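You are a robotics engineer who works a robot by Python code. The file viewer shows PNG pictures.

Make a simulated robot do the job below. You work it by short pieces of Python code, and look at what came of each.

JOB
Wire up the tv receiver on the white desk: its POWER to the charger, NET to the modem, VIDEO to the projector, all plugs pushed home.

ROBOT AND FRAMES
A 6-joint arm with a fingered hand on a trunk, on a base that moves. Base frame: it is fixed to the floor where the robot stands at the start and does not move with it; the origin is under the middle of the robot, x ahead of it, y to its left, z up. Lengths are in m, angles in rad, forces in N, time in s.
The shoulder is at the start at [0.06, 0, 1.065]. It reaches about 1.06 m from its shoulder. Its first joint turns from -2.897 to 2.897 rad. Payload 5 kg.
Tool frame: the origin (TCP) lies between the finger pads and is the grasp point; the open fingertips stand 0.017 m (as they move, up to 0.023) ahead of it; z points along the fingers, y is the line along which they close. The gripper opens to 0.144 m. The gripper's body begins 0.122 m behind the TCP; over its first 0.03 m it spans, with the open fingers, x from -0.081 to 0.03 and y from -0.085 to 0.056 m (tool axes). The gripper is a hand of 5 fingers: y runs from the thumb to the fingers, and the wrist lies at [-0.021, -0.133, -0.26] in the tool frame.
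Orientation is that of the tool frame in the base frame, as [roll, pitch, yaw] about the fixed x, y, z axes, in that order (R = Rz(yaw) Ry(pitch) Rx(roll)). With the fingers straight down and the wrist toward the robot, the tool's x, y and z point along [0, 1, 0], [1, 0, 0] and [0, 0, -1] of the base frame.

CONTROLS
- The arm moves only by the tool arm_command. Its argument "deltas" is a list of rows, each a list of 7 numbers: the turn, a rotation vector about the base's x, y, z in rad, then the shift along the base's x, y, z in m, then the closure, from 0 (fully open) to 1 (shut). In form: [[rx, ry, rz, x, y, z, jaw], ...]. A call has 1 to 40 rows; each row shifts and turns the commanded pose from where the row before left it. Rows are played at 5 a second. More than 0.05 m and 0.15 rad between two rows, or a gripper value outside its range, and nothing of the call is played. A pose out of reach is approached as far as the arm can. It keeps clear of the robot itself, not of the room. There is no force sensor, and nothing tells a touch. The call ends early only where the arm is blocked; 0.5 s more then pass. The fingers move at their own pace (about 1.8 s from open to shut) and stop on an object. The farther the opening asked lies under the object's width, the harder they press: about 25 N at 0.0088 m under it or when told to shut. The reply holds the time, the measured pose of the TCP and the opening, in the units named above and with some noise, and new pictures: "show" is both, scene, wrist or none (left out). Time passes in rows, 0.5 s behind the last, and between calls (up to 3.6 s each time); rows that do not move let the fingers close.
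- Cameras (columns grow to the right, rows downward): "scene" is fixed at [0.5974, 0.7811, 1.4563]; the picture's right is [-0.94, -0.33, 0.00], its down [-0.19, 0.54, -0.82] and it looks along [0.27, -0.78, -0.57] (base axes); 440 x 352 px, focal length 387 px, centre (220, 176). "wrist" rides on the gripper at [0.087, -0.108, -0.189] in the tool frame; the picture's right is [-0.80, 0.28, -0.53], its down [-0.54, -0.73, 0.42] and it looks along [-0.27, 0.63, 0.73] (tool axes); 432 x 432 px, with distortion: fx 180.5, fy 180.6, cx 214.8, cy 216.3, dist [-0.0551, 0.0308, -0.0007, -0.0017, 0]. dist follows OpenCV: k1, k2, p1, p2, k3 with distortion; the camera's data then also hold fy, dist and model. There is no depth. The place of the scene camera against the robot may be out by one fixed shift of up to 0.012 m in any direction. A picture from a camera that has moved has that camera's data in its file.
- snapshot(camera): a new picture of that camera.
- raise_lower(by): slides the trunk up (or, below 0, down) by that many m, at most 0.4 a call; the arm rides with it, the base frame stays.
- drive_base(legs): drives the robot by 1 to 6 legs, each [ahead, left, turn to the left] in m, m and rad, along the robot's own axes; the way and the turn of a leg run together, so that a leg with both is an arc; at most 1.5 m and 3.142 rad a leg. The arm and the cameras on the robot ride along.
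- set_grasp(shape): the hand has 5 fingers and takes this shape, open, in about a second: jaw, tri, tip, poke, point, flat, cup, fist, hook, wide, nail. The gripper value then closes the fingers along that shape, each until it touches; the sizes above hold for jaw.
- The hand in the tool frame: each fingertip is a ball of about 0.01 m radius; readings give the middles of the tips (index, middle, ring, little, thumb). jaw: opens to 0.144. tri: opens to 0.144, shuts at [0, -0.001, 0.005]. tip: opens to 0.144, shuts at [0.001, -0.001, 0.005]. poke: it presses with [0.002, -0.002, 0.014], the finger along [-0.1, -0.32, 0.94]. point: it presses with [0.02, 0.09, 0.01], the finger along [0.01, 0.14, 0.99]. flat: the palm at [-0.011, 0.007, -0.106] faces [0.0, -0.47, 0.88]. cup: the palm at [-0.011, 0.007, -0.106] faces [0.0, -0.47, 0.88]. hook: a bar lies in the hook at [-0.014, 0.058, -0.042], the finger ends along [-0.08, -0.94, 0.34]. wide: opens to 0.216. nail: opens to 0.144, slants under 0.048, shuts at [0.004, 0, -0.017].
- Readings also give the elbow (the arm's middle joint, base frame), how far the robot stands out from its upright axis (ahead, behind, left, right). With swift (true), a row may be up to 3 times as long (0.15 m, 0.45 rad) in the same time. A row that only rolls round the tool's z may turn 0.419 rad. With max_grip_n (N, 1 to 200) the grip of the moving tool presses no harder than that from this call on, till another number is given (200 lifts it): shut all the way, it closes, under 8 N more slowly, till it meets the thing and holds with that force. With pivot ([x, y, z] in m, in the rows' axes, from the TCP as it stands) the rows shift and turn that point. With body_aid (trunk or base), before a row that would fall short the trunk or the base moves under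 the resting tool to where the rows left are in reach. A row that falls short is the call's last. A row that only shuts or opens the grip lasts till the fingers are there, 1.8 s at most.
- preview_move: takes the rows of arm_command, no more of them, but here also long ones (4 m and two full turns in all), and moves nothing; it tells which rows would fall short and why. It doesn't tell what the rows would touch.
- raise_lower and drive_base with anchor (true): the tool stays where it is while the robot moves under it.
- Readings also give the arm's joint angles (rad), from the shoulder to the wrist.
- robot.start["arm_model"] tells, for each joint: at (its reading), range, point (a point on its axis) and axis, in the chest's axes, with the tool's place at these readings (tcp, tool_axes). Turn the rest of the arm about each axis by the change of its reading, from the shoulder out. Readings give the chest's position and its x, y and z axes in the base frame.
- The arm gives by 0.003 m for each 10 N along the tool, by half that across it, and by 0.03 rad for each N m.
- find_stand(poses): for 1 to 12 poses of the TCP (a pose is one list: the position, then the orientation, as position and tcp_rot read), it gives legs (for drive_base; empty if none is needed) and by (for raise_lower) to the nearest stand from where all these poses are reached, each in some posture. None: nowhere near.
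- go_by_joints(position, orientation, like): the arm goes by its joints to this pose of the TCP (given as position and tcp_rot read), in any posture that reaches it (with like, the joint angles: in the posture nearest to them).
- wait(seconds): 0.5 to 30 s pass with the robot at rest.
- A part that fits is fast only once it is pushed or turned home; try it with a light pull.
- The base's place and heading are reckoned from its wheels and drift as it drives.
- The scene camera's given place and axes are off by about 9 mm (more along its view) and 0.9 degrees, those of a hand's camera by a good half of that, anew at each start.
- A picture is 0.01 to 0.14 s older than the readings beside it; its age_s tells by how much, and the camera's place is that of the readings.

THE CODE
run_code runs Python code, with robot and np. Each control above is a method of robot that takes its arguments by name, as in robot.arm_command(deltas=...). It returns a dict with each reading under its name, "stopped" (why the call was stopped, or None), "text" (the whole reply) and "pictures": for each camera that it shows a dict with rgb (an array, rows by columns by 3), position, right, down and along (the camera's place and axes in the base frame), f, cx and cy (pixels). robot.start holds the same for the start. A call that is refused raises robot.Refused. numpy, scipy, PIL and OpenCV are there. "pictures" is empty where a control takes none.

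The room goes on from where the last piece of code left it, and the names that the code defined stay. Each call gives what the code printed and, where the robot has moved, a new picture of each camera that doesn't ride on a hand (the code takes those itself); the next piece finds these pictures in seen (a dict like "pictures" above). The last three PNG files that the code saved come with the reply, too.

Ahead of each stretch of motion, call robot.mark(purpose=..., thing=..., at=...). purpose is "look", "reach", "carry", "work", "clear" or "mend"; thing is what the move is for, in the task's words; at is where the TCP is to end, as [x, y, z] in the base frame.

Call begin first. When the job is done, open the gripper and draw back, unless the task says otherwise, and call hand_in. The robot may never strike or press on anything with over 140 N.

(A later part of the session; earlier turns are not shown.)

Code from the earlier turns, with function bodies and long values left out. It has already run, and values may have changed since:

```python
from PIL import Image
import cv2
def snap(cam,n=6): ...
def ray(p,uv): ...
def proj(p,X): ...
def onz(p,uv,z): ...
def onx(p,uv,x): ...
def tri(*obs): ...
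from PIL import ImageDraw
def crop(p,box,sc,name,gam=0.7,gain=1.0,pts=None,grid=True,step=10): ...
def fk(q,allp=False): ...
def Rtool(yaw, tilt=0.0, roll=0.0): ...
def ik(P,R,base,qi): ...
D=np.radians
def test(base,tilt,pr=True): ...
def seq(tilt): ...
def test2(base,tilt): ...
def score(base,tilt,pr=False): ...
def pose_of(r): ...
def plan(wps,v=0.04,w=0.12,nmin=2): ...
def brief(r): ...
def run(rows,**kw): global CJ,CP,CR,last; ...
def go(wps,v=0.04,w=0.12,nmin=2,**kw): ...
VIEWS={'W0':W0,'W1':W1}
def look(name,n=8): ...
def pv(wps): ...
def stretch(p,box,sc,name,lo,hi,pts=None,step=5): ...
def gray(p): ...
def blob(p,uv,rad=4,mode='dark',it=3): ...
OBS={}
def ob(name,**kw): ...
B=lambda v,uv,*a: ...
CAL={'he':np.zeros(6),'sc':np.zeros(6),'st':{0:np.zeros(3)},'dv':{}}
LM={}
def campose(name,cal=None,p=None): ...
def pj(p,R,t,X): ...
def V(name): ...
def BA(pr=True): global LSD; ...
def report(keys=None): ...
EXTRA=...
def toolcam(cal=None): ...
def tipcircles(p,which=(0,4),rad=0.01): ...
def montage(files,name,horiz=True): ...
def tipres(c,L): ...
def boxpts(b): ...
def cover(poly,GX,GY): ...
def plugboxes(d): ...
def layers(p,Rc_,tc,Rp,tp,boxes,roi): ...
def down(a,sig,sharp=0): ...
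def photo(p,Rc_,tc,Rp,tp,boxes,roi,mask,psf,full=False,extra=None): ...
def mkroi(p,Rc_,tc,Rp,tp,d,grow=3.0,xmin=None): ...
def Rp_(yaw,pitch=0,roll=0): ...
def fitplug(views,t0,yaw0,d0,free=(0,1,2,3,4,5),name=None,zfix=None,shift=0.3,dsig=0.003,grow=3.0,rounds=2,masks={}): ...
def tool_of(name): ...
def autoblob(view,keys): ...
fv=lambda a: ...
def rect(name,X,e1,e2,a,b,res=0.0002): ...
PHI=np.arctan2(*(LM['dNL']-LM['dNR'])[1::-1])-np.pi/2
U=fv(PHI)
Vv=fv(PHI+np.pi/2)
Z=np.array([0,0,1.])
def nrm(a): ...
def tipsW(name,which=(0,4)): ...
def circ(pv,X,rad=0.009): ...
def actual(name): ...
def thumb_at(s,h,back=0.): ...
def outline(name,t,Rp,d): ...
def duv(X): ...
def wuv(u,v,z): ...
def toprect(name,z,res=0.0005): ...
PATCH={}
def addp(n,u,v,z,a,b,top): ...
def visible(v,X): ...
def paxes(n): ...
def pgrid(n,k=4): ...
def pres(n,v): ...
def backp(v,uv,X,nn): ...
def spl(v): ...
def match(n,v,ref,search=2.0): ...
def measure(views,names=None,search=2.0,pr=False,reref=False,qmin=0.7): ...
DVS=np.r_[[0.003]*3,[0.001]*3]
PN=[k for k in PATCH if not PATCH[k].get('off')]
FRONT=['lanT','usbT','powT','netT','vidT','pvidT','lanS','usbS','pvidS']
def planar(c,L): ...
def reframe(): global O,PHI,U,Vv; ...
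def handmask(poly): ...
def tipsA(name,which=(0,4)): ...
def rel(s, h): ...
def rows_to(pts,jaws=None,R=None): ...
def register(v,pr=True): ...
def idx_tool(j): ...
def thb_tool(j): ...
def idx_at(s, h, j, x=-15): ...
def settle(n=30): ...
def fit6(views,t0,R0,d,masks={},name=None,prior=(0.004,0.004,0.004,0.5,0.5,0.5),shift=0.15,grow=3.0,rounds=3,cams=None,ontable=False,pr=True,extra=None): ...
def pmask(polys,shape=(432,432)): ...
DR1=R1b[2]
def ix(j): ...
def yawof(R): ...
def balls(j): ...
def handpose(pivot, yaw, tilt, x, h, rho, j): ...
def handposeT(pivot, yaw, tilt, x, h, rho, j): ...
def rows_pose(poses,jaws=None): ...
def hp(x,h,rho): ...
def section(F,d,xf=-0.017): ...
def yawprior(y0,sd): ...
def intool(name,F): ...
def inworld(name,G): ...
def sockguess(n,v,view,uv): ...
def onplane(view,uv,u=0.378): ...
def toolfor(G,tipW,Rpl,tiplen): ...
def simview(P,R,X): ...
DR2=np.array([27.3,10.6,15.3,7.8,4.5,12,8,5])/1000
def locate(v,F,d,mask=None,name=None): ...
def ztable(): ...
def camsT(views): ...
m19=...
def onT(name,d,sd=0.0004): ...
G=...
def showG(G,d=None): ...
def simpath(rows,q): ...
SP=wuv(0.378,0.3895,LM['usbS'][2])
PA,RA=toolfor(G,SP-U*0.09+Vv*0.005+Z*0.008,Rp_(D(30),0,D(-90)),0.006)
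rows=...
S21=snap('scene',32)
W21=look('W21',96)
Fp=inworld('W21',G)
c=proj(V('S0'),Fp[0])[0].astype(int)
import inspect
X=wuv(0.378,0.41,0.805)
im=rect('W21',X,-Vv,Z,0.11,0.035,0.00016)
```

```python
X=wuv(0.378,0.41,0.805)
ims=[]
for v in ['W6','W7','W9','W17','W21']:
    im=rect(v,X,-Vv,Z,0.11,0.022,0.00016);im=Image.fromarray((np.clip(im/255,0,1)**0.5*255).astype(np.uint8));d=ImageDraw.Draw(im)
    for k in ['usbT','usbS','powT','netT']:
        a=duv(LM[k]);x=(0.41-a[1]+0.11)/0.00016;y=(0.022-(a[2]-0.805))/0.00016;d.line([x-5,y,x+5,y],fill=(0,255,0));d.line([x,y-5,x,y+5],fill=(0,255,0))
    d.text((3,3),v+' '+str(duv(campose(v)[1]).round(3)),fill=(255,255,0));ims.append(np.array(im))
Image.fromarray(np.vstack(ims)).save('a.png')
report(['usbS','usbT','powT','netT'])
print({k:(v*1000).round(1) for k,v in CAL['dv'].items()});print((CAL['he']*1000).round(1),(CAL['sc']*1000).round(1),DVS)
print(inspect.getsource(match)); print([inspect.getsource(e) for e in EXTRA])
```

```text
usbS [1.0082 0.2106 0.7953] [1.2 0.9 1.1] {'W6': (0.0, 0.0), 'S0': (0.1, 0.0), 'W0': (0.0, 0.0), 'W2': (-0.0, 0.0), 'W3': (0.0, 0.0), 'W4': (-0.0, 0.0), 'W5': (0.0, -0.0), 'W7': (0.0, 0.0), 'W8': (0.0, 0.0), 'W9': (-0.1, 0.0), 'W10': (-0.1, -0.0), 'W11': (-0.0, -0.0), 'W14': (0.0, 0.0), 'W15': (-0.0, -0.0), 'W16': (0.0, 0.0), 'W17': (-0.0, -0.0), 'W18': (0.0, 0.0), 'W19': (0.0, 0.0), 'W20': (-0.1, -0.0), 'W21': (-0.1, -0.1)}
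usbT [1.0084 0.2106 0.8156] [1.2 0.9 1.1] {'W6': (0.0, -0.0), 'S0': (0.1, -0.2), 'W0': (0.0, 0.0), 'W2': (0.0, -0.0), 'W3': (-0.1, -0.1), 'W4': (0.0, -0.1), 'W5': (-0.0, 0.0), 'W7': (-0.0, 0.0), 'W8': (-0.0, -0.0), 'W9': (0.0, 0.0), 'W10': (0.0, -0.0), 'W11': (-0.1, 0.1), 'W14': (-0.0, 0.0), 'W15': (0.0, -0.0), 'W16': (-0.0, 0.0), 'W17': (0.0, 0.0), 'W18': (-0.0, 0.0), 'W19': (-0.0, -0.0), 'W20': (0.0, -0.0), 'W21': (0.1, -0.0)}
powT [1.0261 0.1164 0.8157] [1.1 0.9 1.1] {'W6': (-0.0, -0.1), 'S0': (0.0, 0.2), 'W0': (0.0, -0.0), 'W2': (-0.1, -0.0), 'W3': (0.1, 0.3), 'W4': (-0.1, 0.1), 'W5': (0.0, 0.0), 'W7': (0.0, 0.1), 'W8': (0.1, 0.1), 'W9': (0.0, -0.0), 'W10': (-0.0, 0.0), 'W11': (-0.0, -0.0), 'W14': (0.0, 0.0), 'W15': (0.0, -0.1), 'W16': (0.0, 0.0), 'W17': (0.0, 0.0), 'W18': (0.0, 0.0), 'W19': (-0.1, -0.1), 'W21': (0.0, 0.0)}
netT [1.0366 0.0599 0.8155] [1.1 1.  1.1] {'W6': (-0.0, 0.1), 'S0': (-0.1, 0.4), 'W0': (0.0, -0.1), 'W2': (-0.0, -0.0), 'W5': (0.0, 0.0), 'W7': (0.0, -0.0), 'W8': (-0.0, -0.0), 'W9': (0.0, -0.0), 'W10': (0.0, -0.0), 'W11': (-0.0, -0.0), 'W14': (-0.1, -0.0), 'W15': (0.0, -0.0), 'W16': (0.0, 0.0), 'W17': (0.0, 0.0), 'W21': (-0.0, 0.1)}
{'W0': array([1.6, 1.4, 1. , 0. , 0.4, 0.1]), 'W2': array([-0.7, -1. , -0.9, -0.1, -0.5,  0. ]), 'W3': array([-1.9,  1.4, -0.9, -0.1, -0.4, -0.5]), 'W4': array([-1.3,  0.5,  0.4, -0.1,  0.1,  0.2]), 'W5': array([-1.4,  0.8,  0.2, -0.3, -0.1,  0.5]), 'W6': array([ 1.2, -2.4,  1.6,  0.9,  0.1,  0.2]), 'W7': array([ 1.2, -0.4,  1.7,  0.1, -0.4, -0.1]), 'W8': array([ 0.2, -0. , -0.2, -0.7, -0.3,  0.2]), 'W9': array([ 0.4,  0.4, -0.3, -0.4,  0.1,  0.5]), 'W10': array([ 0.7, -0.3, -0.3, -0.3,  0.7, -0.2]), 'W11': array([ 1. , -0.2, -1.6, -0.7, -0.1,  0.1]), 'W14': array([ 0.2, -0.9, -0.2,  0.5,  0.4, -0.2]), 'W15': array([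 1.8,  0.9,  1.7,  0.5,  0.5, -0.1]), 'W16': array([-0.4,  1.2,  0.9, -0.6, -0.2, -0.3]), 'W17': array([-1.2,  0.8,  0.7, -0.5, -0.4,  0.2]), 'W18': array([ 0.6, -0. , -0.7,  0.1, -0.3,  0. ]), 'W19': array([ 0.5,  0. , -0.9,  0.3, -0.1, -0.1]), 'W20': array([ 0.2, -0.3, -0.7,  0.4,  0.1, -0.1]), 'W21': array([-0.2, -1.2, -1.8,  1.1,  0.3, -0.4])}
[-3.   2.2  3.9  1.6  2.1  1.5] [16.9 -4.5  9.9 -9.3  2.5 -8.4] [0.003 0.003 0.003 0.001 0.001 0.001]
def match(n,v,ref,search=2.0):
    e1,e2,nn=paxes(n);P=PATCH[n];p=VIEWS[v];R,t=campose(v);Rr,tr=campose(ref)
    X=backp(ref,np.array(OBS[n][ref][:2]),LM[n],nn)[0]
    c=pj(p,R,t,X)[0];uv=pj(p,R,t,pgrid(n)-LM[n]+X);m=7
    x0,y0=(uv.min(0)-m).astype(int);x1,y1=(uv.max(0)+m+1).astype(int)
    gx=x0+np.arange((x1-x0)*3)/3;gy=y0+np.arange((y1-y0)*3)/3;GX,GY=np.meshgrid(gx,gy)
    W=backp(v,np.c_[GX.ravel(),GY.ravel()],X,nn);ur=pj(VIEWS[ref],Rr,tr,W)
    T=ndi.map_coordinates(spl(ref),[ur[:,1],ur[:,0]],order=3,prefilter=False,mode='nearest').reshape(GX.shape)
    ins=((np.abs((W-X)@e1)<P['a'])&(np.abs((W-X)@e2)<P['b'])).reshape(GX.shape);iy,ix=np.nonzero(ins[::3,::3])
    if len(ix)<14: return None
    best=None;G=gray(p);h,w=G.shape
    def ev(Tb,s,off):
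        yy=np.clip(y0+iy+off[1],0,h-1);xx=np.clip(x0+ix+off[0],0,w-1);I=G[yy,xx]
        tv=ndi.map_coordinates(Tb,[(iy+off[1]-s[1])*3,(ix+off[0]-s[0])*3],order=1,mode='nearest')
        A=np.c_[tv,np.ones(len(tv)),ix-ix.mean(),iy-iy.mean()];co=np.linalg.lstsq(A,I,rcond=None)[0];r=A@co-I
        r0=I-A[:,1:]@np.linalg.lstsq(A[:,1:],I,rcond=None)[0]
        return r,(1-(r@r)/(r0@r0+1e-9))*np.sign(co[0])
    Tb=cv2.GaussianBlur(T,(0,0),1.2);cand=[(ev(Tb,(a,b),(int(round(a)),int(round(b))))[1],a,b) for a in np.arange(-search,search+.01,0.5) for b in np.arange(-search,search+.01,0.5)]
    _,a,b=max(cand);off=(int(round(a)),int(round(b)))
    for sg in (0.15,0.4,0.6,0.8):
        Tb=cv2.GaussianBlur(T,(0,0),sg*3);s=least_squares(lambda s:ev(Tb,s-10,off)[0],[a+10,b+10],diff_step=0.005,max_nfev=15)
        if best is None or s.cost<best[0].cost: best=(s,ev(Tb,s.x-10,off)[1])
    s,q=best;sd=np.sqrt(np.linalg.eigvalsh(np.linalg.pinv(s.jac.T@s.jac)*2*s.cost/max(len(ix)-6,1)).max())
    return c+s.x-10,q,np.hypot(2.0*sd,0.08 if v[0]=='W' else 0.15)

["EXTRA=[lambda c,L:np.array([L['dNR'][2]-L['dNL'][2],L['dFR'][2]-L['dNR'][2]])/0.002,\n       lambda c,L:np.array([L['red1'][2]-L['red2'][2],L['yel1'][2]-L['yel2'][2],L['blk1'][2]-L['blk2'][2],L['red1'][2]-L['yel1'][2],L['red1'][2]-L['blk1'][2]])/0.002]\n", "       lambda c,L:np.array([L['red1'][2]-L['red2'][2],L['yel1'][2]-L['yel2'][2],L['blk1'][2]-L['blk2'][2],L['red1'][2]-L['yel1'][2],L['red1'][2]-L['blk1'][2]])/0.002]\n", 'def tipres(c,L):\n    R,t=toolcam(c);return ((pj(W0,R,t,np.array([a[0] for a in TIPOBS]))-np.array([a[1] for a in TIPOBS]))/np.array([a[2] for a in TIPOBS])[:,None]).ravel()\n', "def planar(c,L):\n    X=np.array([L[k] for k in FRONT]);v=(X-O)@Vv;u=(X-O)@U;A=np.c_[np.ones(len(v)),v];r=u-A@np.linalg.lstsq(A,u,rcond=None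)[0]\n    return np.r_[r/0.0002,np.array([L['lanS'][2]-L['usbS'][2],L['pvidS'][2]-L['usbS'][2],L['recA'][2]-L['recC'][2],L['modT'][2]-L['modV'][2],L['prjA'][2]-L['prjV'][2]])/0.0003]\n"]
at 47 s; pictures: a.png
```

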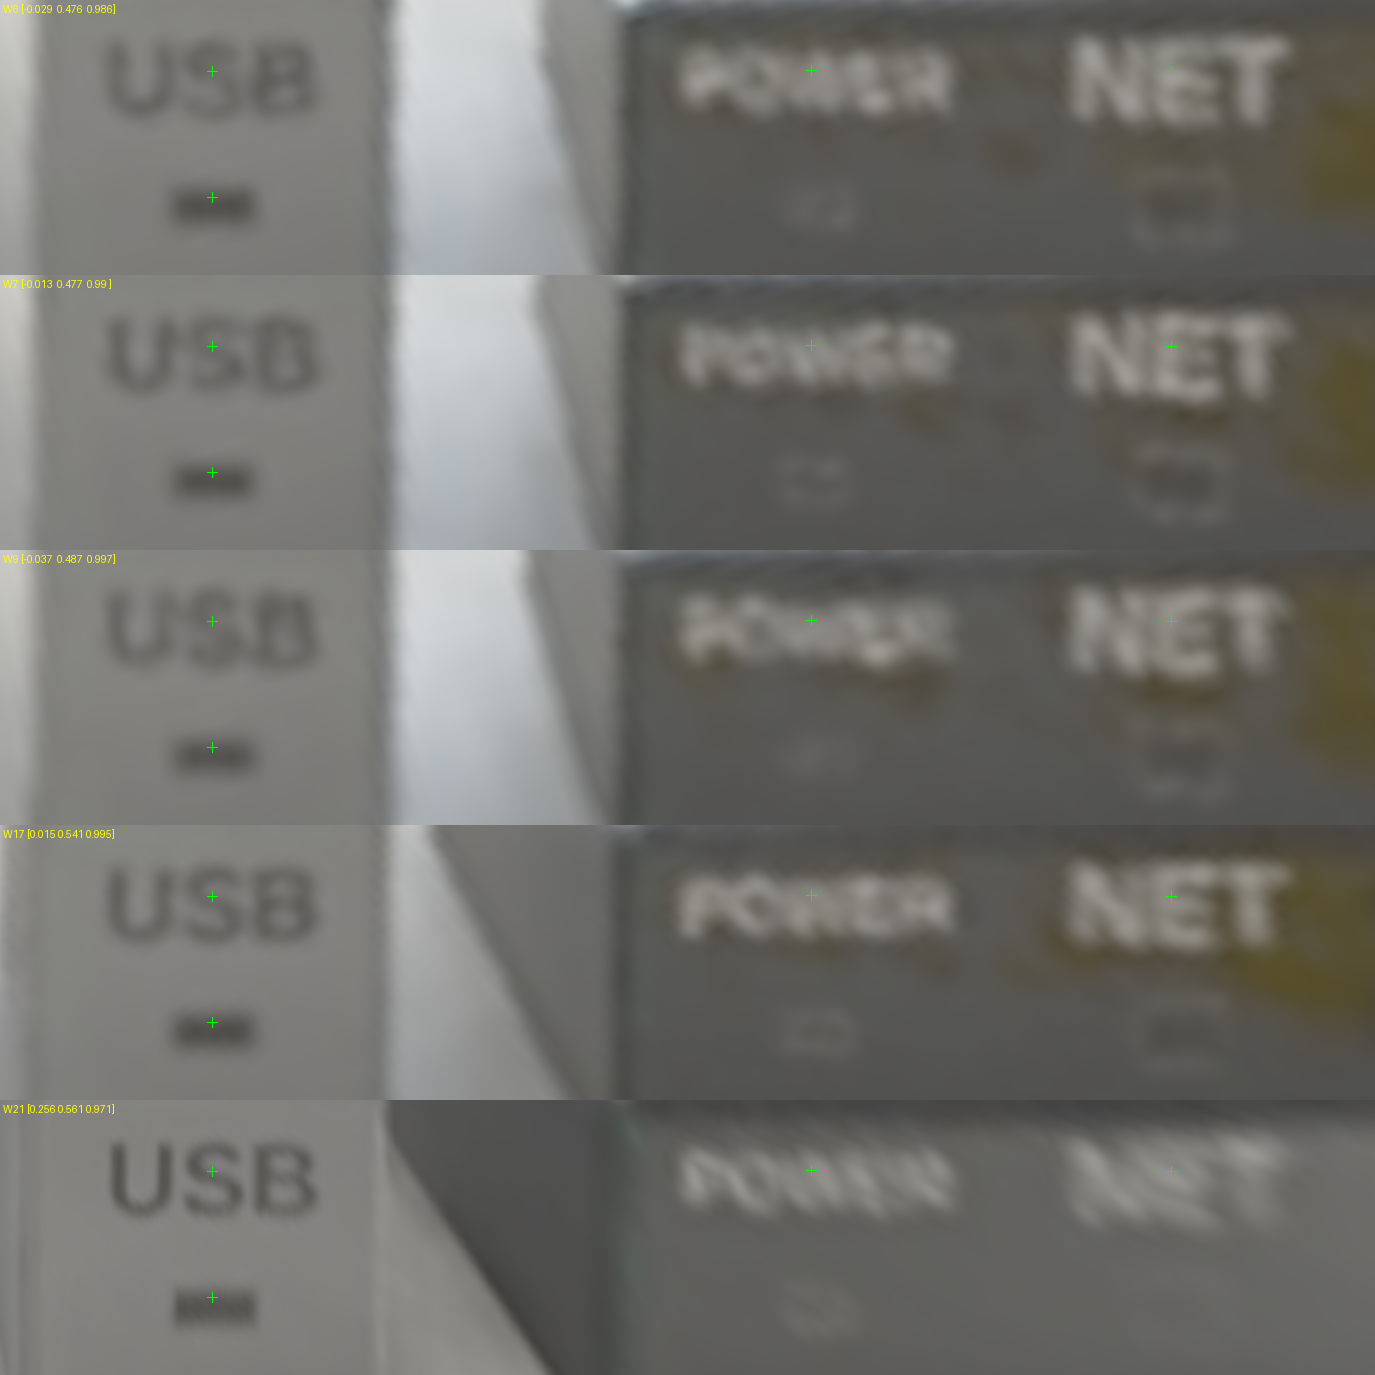

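```python
def avgrect(k,dz,views=None,a=0.016,b=0.012,res=0.0001):
    X=LM[k]+Z*dz;X=X-U*(duv(X)[0]-0.378);acc=[]
    for v in views or [v for v in OBS[k] if v[0]=='W']:
        im=rect(v,X,-Vv,Z,a,b,res).mean(2);im=im-cv2.GaussianBlur(im,(0,0),60);acc.append(im)
    return X,np.mean(acc,0)
out=[];SOCK={}
for k,dz,nm in [('lanT',-0.0218,'lan'),('usbT',-0.0218,'usb'),('powT',-0.0218,'pow'),('netT',-0.0218,'net'),('vidT',-0.0218,'vid'),('pvidT',-0.0218,'pvid')]:
    X,im=avgrect(k,dz);im=im[:240,:320]
    # centre by point symmetry
    best=[]
    g=cv2.GaussianBlur(im,(0,0),4)
    for dx in range(-25,26):
        for dy in range(-20,21):
            p=g[120+dy-70:120+dy+71,160+dx-110:160+dx+111];p=p-p.mean();
            best.append(((p*p[::-1]).sum()/(p*p).sum()+(p*p[:,::-1]).sum()/(p*p).sum(),dx,dy))
    q,dx,dy=max(best);c=X-Vv*dx*1e-4-Z*dy*1e-4;SOCK[nm]=(k,duv(c)-duv(LM[k]));print(nm,round(q,2),dx,dy,duv(c).round(4),(SOCK[nm][1]*1000).round(2))
    lo,hi=np.percentile(im[30:210],[0.2,99.8]);I=Image.fromarray((np.clip((im-lo)/(hi-lo),0,1)*255).astype(np.uint8)).convert('RGB');d=ImageDraw.Draw(I)
    d.line([160+dx-5,120+dy,160+dx+5,120+dy],fill=(0,255,0));d.line([160+dx,120+dy-5,160+dx,120+dy+5],fill=(0,255,0));d.text((2,2),nm,fill=(255,0,0));out.append(np.array(I))
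Image.fromarray(np.vstack([np.hstack(out[:3]),np.hstack(out[3:])])).resize((1440,720)).save('a.png')
```

```text
lan 2.0 0 -5 [0.378  0.5957 0.7941] [ -0.08   0.   -21.3 ]
usb 2.0 1 -2 [0.378  0.4859 0.794 ] [ 1.00e-02 -1.00e-01 -2.16e+01]
pow 1.94 11 0 [0.378  0.389  0.7939] [ -0.06  -1.1  -21.8 ]
net 1.51 15 2 [0.378  0.3311 0.7935] [-1.0e-02 -1.5e+00 -2.2e+01]
vid 0.69 23 -20 [0.378  0.2731 0.7959] [ -0.03  -2.3  -19.8 ]
pvid 1.98 23 3 [0.378  0.1614 0.7936] [  0.03  -2.3  -22.1 ]
at 47 s; pictures: a.png
```

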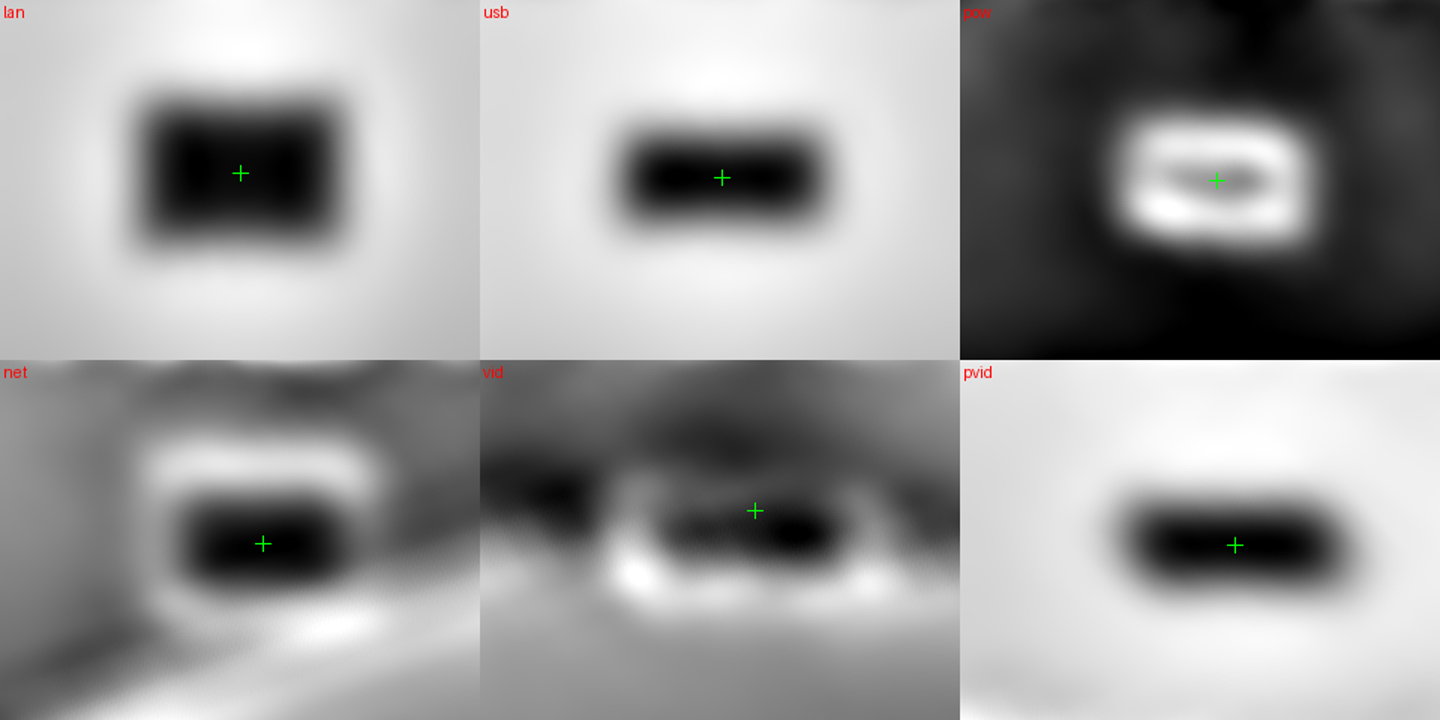

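```python
SOCK['net']=('netT',np.array([0,-0.0013,-0.0218]));SOCK['vid']=('vidT',np.array([0,-0.0018,-0.0218]))
def sock(nm):
    k,o=SOCK[nm];a=duv(LM[k])+o;return wuv(0.378,a[1],a[2])
showG(G)
for v in ['W19','W20','W21']:
    r=VIEWS[v]['read'];print(v,r['opening'],r['fingertips'][0],r['fingertips'][4],duv(inworld(v,G)[0]).round(4))
Rt_,tt=toolcam()
def outT(G,d,v='W21'):
    pts=[]
    for b in plugboxes(d)[1:]:
        c=boxpts(b)
        for i in range(8):
            for k in (1,2,4):
                if not i&k: pts+=[c[i]+(c[i|k]-c[i])*s for s in np.linspace(0,1,4)]
    return pj(VIEWS[v],*toolcam(),np.array(pts)@G[1].T+G[0])
crop(VIEWS['W21'],(185,238,235,278),16,'a.png',gam=0.6,step=5,pts=outT(G,DR1))
F=inworld('W21',G)
crop(VIEWS['S21'],(175,198,205,222),24,'b.png',gam=0.6,step=5,pts=outline('S21',F[0],F[1],DR1))
montage(['a.png','b.png'],'a.png')
t,R,c=fit6(['W21','W20'],G[0],G[1],DR1,masks={'W21':m19,'W20':m19},cams=camsT(['W21','W20']),name='c.png',prior=(0.001,0.001,0.001,0.1,0.1,0.1),shift=0.02);showG((t,R))
```

```text
G front mm [14.96 -0.69 14.96] axis [ 0.975 -0.007  0.223] wide [ 0.064 -0.948 -0.311]
W19 0.0105 [0.0021, 0.0139, 0.0056] [0.0013, -0.0158, 0.0039] [0.0727 0.4918 0.7661]
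W20 0.0104 [0.0006, 0.0139, 0.0053] [0.0007, -0.0146, 0.0039] [0.073  0.4933 0.7803]
W21 0.0105 [0.0006, 0.0139, 0.0053] [0.0005, -0.0142, 0.0051] [0.2844 0.3924 0.8016]
front [ 0.0148 -0.0004  0.0162] roll 111.6 pitch-up 11.2 yaw -2.0 shifts [[-0.0, 0.0], [-0.0, -0.0]] cost 307.8 sd mm [0.14 0.59 0.61] deg [1.1 0.7 0.7]
G front mm [14.81 -0.44 16.21] axis [ 0.98  -0.034  0.194] wide [ 0.039 -0.932 -0.361]
at 47 s; pictures: a.png, c.png
```

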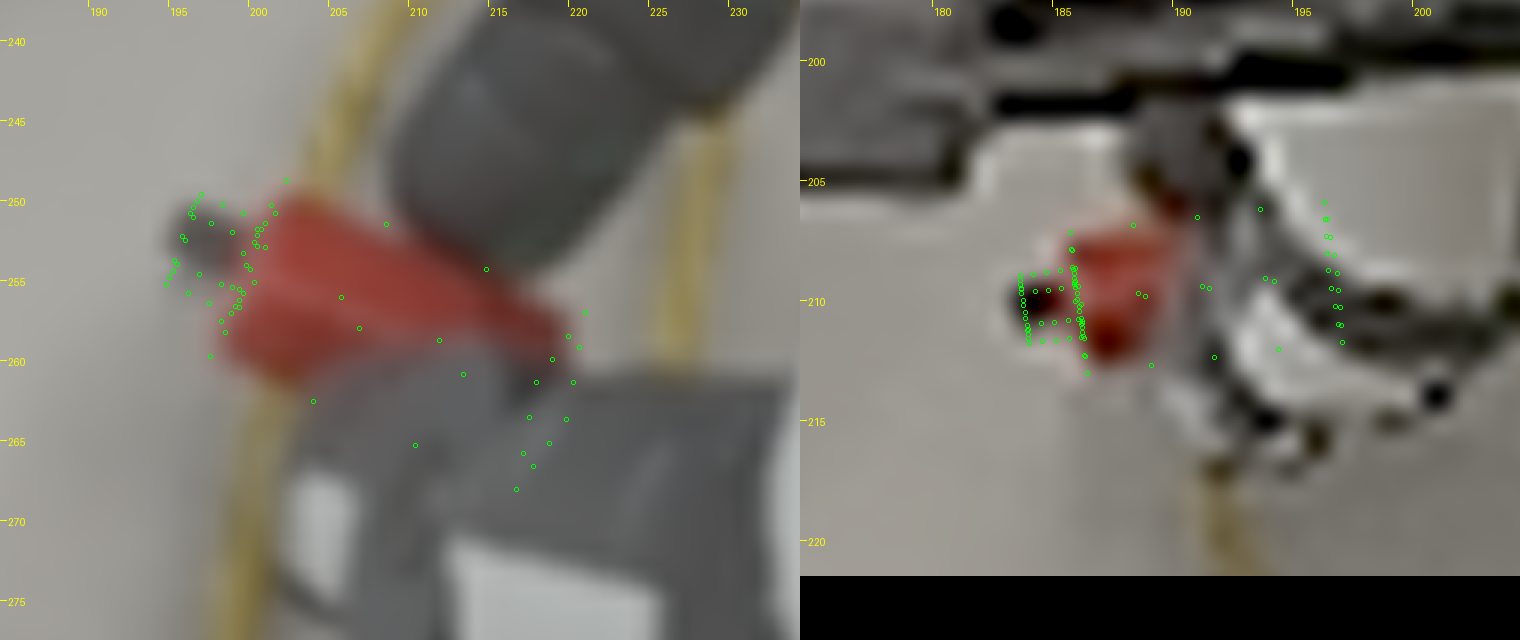

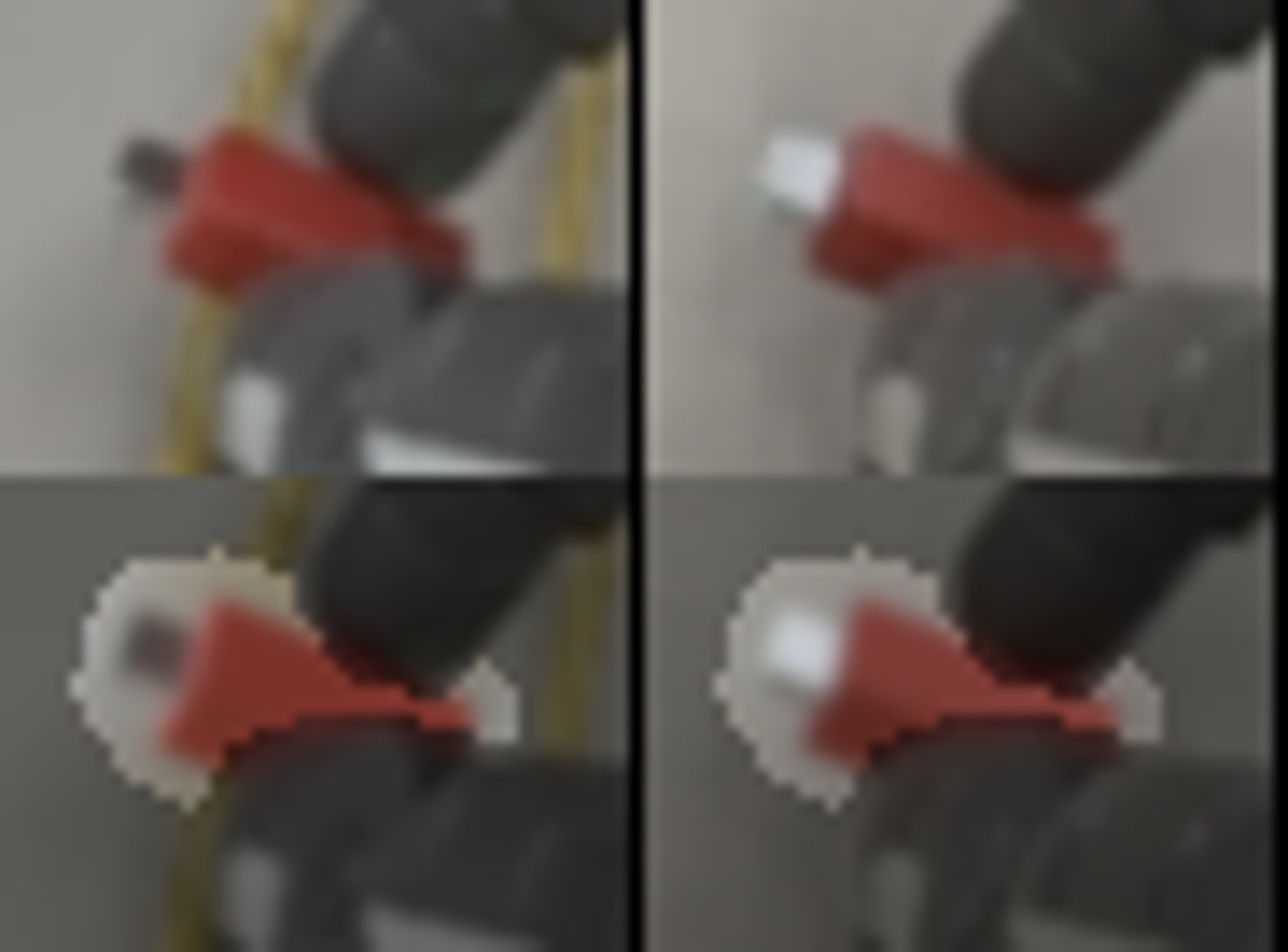

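```python
for v in ['W4','W5','W6','W7','W9','W10','W11','W14','W16','W17','W19','W20']:
    print(v,proj(V(v),LM['red2c'])[0].round(0),duv(campose(v)[1]).round(3))
t2,y2,d2=fitplug(['W4','W5','W6','W7','W9','W10'],LM['red2c']+fv(D(101))*0.013,D(101),DR2,free=(1,2),name='a.png',shift=0.1,dsig=0.001)
X=wuv(0.378,0.44,0.775)
ims=[]
for v in ['W6','W17','W21']:
    im=rect(v,X,-Vv,Z,0.11,0.025,0.00016);im=Image.fromarray((np.clip(im/255,0,1)**0.5*255).astype(np.uint8));d=ImageDraw.Draw(im)
    for z in (0.7596,0.7613):
        y=(0.025-(z-0.775))/0.00016
        for x in range(0,1375,60): d.line([x,y,x+8,y],fill=(0,255,0))
    ims.append(np.array(im))
Image.fromarray(np.vstack(ims)).save('b.png')
```

```text
W4 [154. 281.] [-0.068  0.556  1.156]
W5 [172. 287.] [-0.041  0.439  1.024]
W6 [197. 296.] [-0.029  0.476  0.986]
W7 [193. 313.] [-0.013  0.477  0.99 ]
W9 [202. 296.] [-0.037  0.487  0.997]
W10 [199. 309.] [-0.019  0.487  0.994]
W11 [210. 269.] [-0.073  0.486  1.001]
W14 [208. 274.] [-0.059  0.484  0.988]
W16 [188. 310.] [0.039 0.539 1.001]
W17 [194. 298.] [0.015 0.541 0.995]
W19 [199. 292.] [-0.04   0.544  0.972]
W20 [196. 295.] [-0.04   0.545  0.986]
front [0.6623 0.1509 0.7649] yaw 101.4 dims mm [27.3 10.3 13.5  7.8  4.5 12.   8.   5. ] bottom 0.7582 shifts [[0.24, 0.1], [-0.3, -0.32], [-0.03, 0.0], [-0.04, 0.21], [0.19, -0.05], [0.08, 0.26]] cost 1885.6 sd [0.09 0.06 0.34 0.03 0.06 0.33]
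at 47 s; pictures: a.png, b.png
```

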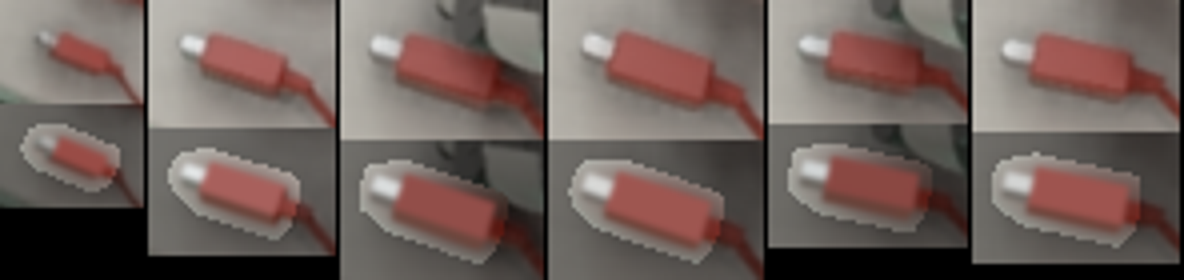

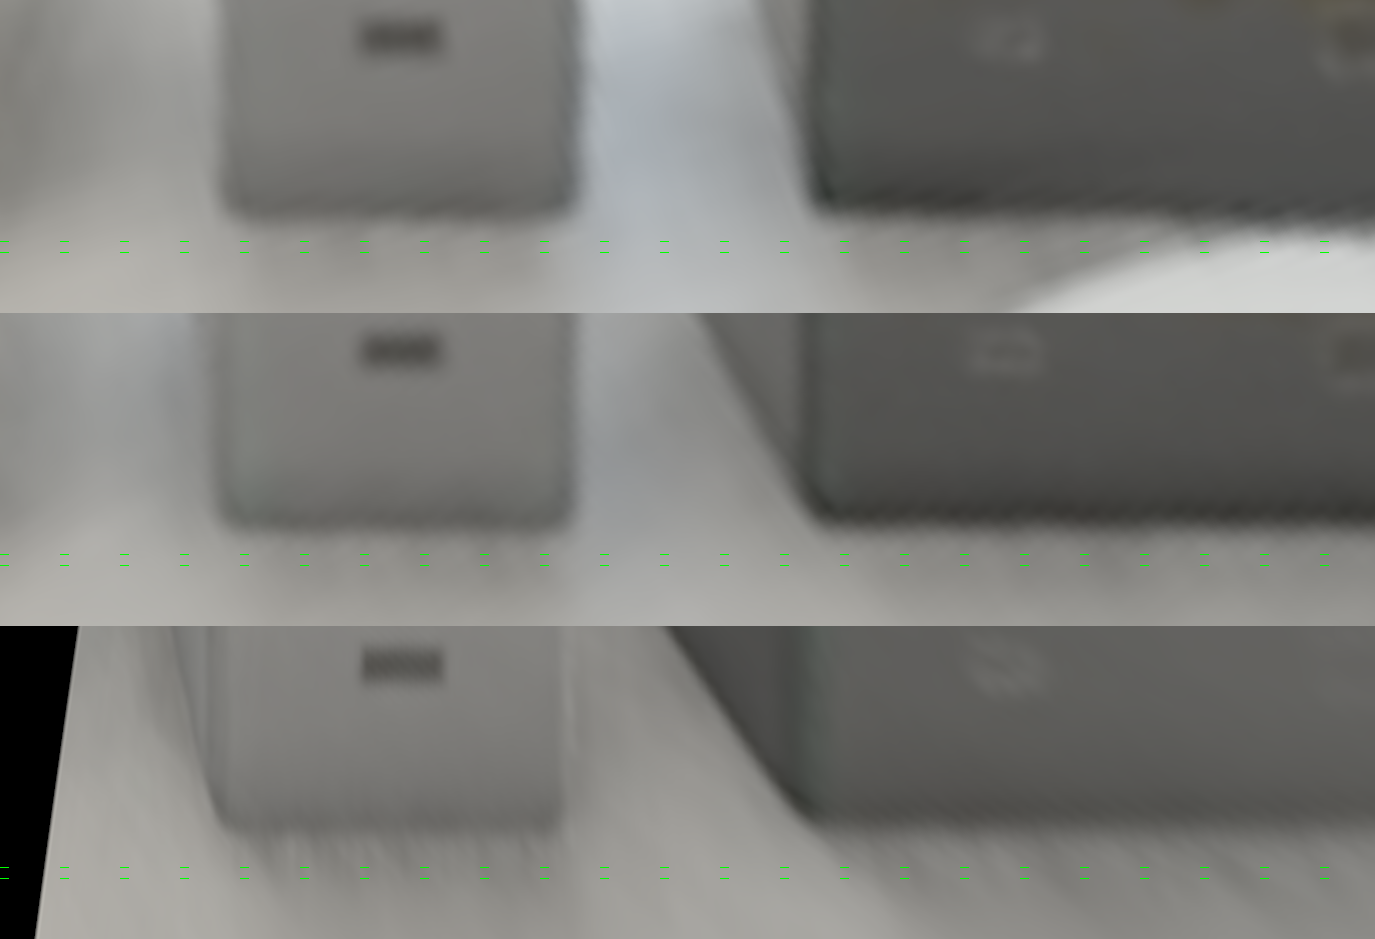

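```python
ims=[]
for v in ['19','20','21']:
    F=inworld('W'+v,G);uv=proj(V('S'+v),F[0])[0];print(v,uv,(actual('W'+v)[1].T@(F[0]-campose('S'+v)[1])/np.linalg.norm(F[0]-campose('S'+v)[1])).round(2))
    x,y=uv.round().astype(int);crop(VIEWS['S'+v],(x-12,y-12,x+12,y+12),20,'t%s.png'%v,gam=0.6,step=5,pts=outline('S'+v,F[0],F[1],DR1))
montage(['t19.png','t20.png','t21.png'],'a.png')
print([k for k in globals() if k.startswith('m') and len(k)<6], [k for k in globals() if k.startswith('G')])
```

```text
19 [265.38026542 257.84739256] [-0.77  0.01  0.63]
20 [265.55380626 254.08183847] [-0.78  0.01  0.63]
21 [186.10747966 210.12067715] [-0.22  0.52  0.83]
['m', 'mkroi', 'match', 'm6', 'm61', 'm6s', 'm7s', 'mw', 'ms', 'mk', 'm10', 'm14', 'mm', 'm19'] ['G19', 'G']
at 47 s; pictures: a.png
```

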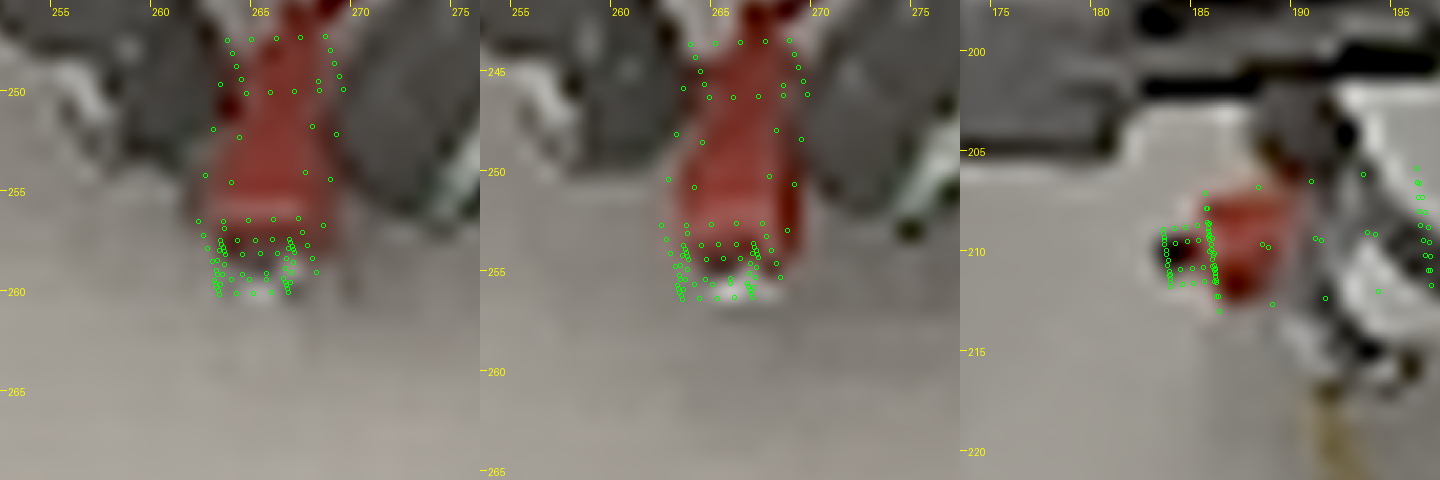

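```python
mS20=pmask([[(250,235),(263,235),(264,246),(263,250),(261,251),(250,251)],[(269,235),(285,235),(285,255),(272,254),(270,251),(269,247)],[(250,235),(285,235),(285,247),(250,247)]],(352,440))
mS19=pmask([[(250,235),(263,235),(264,250),(263,254),(261,256),(250,256)],[(269,235),(285,235),(285,259),(272,258),(270,255),(269,251)],[(250,235),(285,235),(285,251),(250,251)]],(352,440))
mS21=pmask([[(188,195),(210,195),(210,225),(189,225),(189.5,210),(189,206)]],(352,440))
res=[]
for vs in (['W20','S20'],['W21','W20','S20','S21'],['W19','S19']):
    t,R,c=fit6(vs,G[0],G[1],DR1,masks={v:{'W21':m19,'W20':m19,'W19':m19,'S20':mS20,'S19':mS19,'S21':mS21}[v] for v in vs},cams=camsT(vs),name='c%d.png'%len(res),prior=(0.003,0.003,0.003,0.15,0.15,0.15),shift=0.03);showG((t,R));res.append((t,R))
    F=inworld('W19',(t,R));print('  lowest at W19',(boxpts(plugboxes(DR1)[1])@F[1].T+F[0])[:,2].min().round(4),'tip',((t+R[:,0]*0.0058)*1000).round(2))
```

```text
front [ 0.016  -0.0022  0.013 ] roll 111.5 pitch-up 13.2 yaw -1.7 shifts [[0.0, -0.0], [0.01, -0.0]] cost 143.6 sd mm [0.14 0.36 0.34] deg [1.2 0.8 0.8]
G front mm [15.99 -2.2  13.02] axis [ 0.973 -0.029  0.228] wide [ 0.056 -0.932 -0.357]
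  lowest at W19 0.7616 tip [21.63 -2.37 14.34]
front [ 0.016  -0.0021  0.0132] roll 113.3 pitch-up 10.4 yaw -2.3 shifts [[0.0, -0.0], [0.0, -0.01], [0.01, 0.0], [-0.01, 0.01]] cost 356.4 sd mm [0.1  0.3  0.31] deg [1.  0.6 0.6]
G front mm [15.97 -2.08 13.21] axis [ 0.983 -0.04   0.181] wide [ 0.034 -0.921 -0.389]
  lowest at W19 0.7613 tip [21.67 -2.31 14.26]
front [ 0.0158 -0.0015  0.0142] roll 106.2 pitch-up 11.1 yaw 0.5 shifts [[-0.01, 0.0], [-0.0, -0.01]] cost 151.4 sd mm [0.12 0.46 0.42] deg [1.1 1.  1.2]
G front mm [15.78 -1.48 14.22] axis [0.981 0.009 0.193] wide [ 0.063 -0.96  -0.274]
  lowest at W19 0.7608 tip [21.47 -1.43 15.34]
at 47 s; pictures: c0.png, c1.png, c2.png
```

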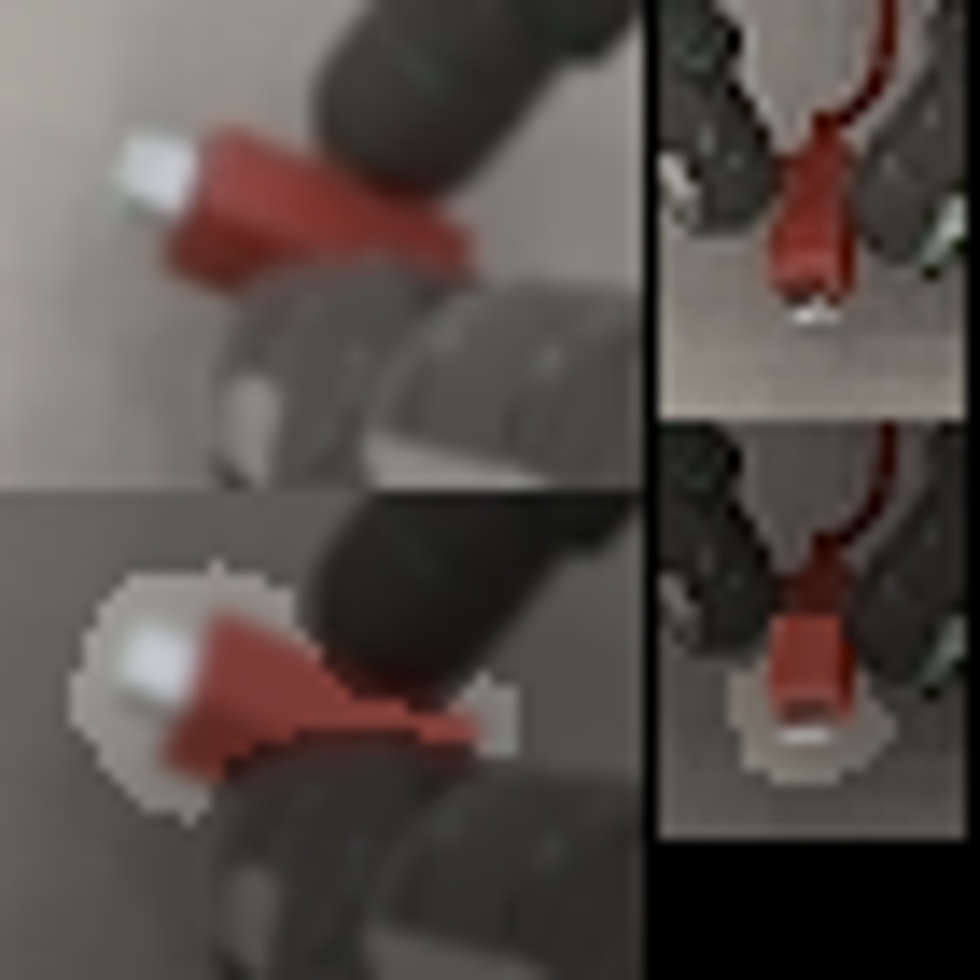

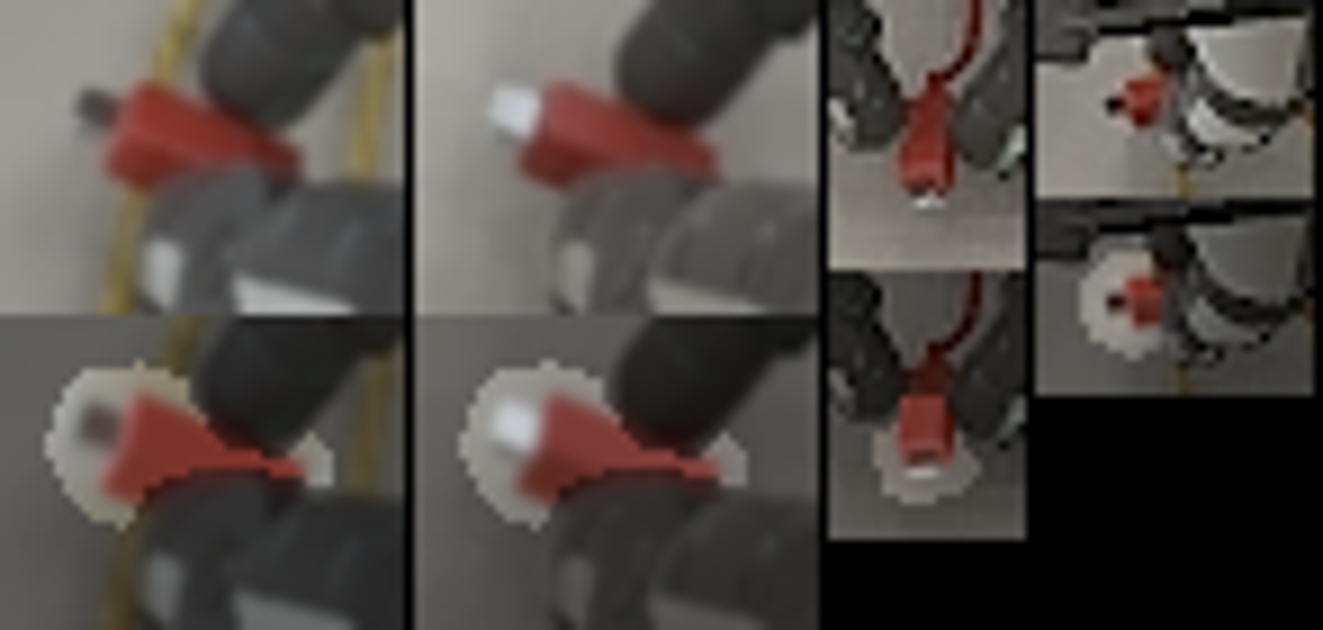

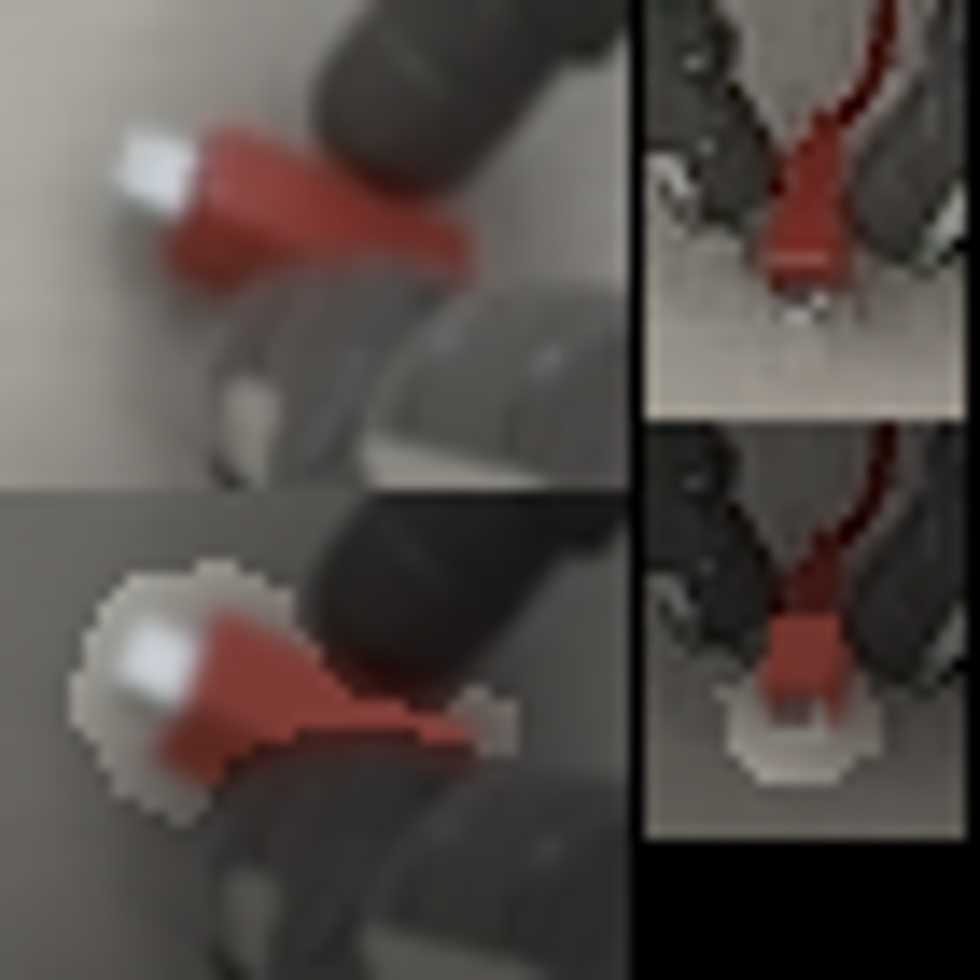

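```python
src=inspect.getsource(measure)
import re
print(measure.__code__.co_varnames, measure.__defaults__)
import dis
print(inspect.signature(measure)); print(PN); print(FRONT)
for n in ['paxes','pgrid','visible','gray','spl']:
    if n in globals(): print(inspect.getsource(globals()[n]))
print(src)
im=rect('W21',wuv(0.45,0.39,0.827),-Vv,U,0.15,0.09,0.00025);im=Image.fromarray((np.clip(im/255,0,1)**0.5*255).astype(np.uint8));im.save('a.png')
```

```text
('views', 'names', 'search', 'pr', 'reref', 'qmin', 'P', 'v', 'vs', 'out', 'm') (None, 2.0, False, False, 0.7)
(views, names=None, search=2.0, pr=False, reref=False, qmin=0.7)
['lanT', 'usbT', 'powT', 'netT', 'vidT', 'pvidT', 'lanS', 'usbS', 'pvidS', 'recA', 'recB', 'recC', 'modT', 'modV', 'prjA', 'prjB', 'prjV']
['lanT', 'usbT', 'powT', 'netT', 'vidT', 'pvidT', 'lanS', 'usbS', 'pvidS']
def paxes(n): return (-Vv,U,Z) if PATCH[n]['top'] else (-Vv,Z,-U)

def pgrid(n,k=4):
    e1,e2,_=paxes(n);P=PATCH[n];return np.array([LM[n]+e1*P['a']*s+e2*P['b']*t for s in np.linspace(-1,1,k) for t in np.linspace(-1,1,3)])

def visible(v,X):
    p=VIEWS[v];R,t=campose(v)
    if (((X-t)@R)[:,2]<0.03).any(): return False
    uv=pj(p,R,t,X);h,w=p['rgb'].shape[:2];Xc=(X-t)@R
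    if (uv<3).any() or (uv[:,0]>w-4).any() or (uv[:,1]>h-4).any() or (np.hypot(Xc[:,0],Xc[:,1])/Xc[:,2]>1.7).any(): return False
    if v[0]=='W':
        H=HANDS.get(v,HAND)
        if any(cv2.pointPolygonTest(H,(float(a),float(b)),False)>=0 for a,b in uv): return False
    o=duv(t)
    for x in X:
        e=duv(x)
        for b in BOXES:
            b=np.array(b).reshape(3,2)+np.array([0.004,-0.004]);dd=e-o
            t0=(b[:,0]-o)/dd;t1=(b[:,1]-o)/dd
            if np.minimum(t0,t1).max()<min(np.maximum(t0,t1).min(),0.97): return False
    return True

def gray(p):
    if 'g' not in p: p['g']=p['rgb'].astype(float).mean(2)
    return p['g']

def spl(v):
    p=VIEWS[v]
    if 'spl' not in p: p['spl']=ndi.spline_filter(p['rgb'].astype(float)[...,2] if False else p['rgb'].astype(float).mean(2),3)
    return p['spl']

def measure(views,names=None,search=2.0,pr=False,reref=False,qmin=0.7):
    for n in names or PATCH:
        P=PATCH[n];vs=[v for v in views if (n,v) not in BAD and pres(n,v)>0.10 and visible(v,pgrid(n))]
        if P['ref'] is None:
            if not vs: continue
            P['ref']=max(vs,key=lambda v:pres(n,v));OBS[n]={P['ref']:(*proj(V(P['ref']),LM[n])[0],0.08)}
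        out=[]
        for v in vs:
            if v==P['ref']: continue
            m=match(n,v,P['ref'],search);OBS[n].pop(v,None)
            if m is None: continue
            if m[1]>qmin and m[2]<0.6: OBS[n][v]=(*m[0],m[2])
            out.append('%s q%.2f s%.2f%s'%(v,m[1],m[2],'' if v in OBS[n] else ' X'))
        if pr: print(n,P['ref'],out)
at 47 s; pictures: a.png
```

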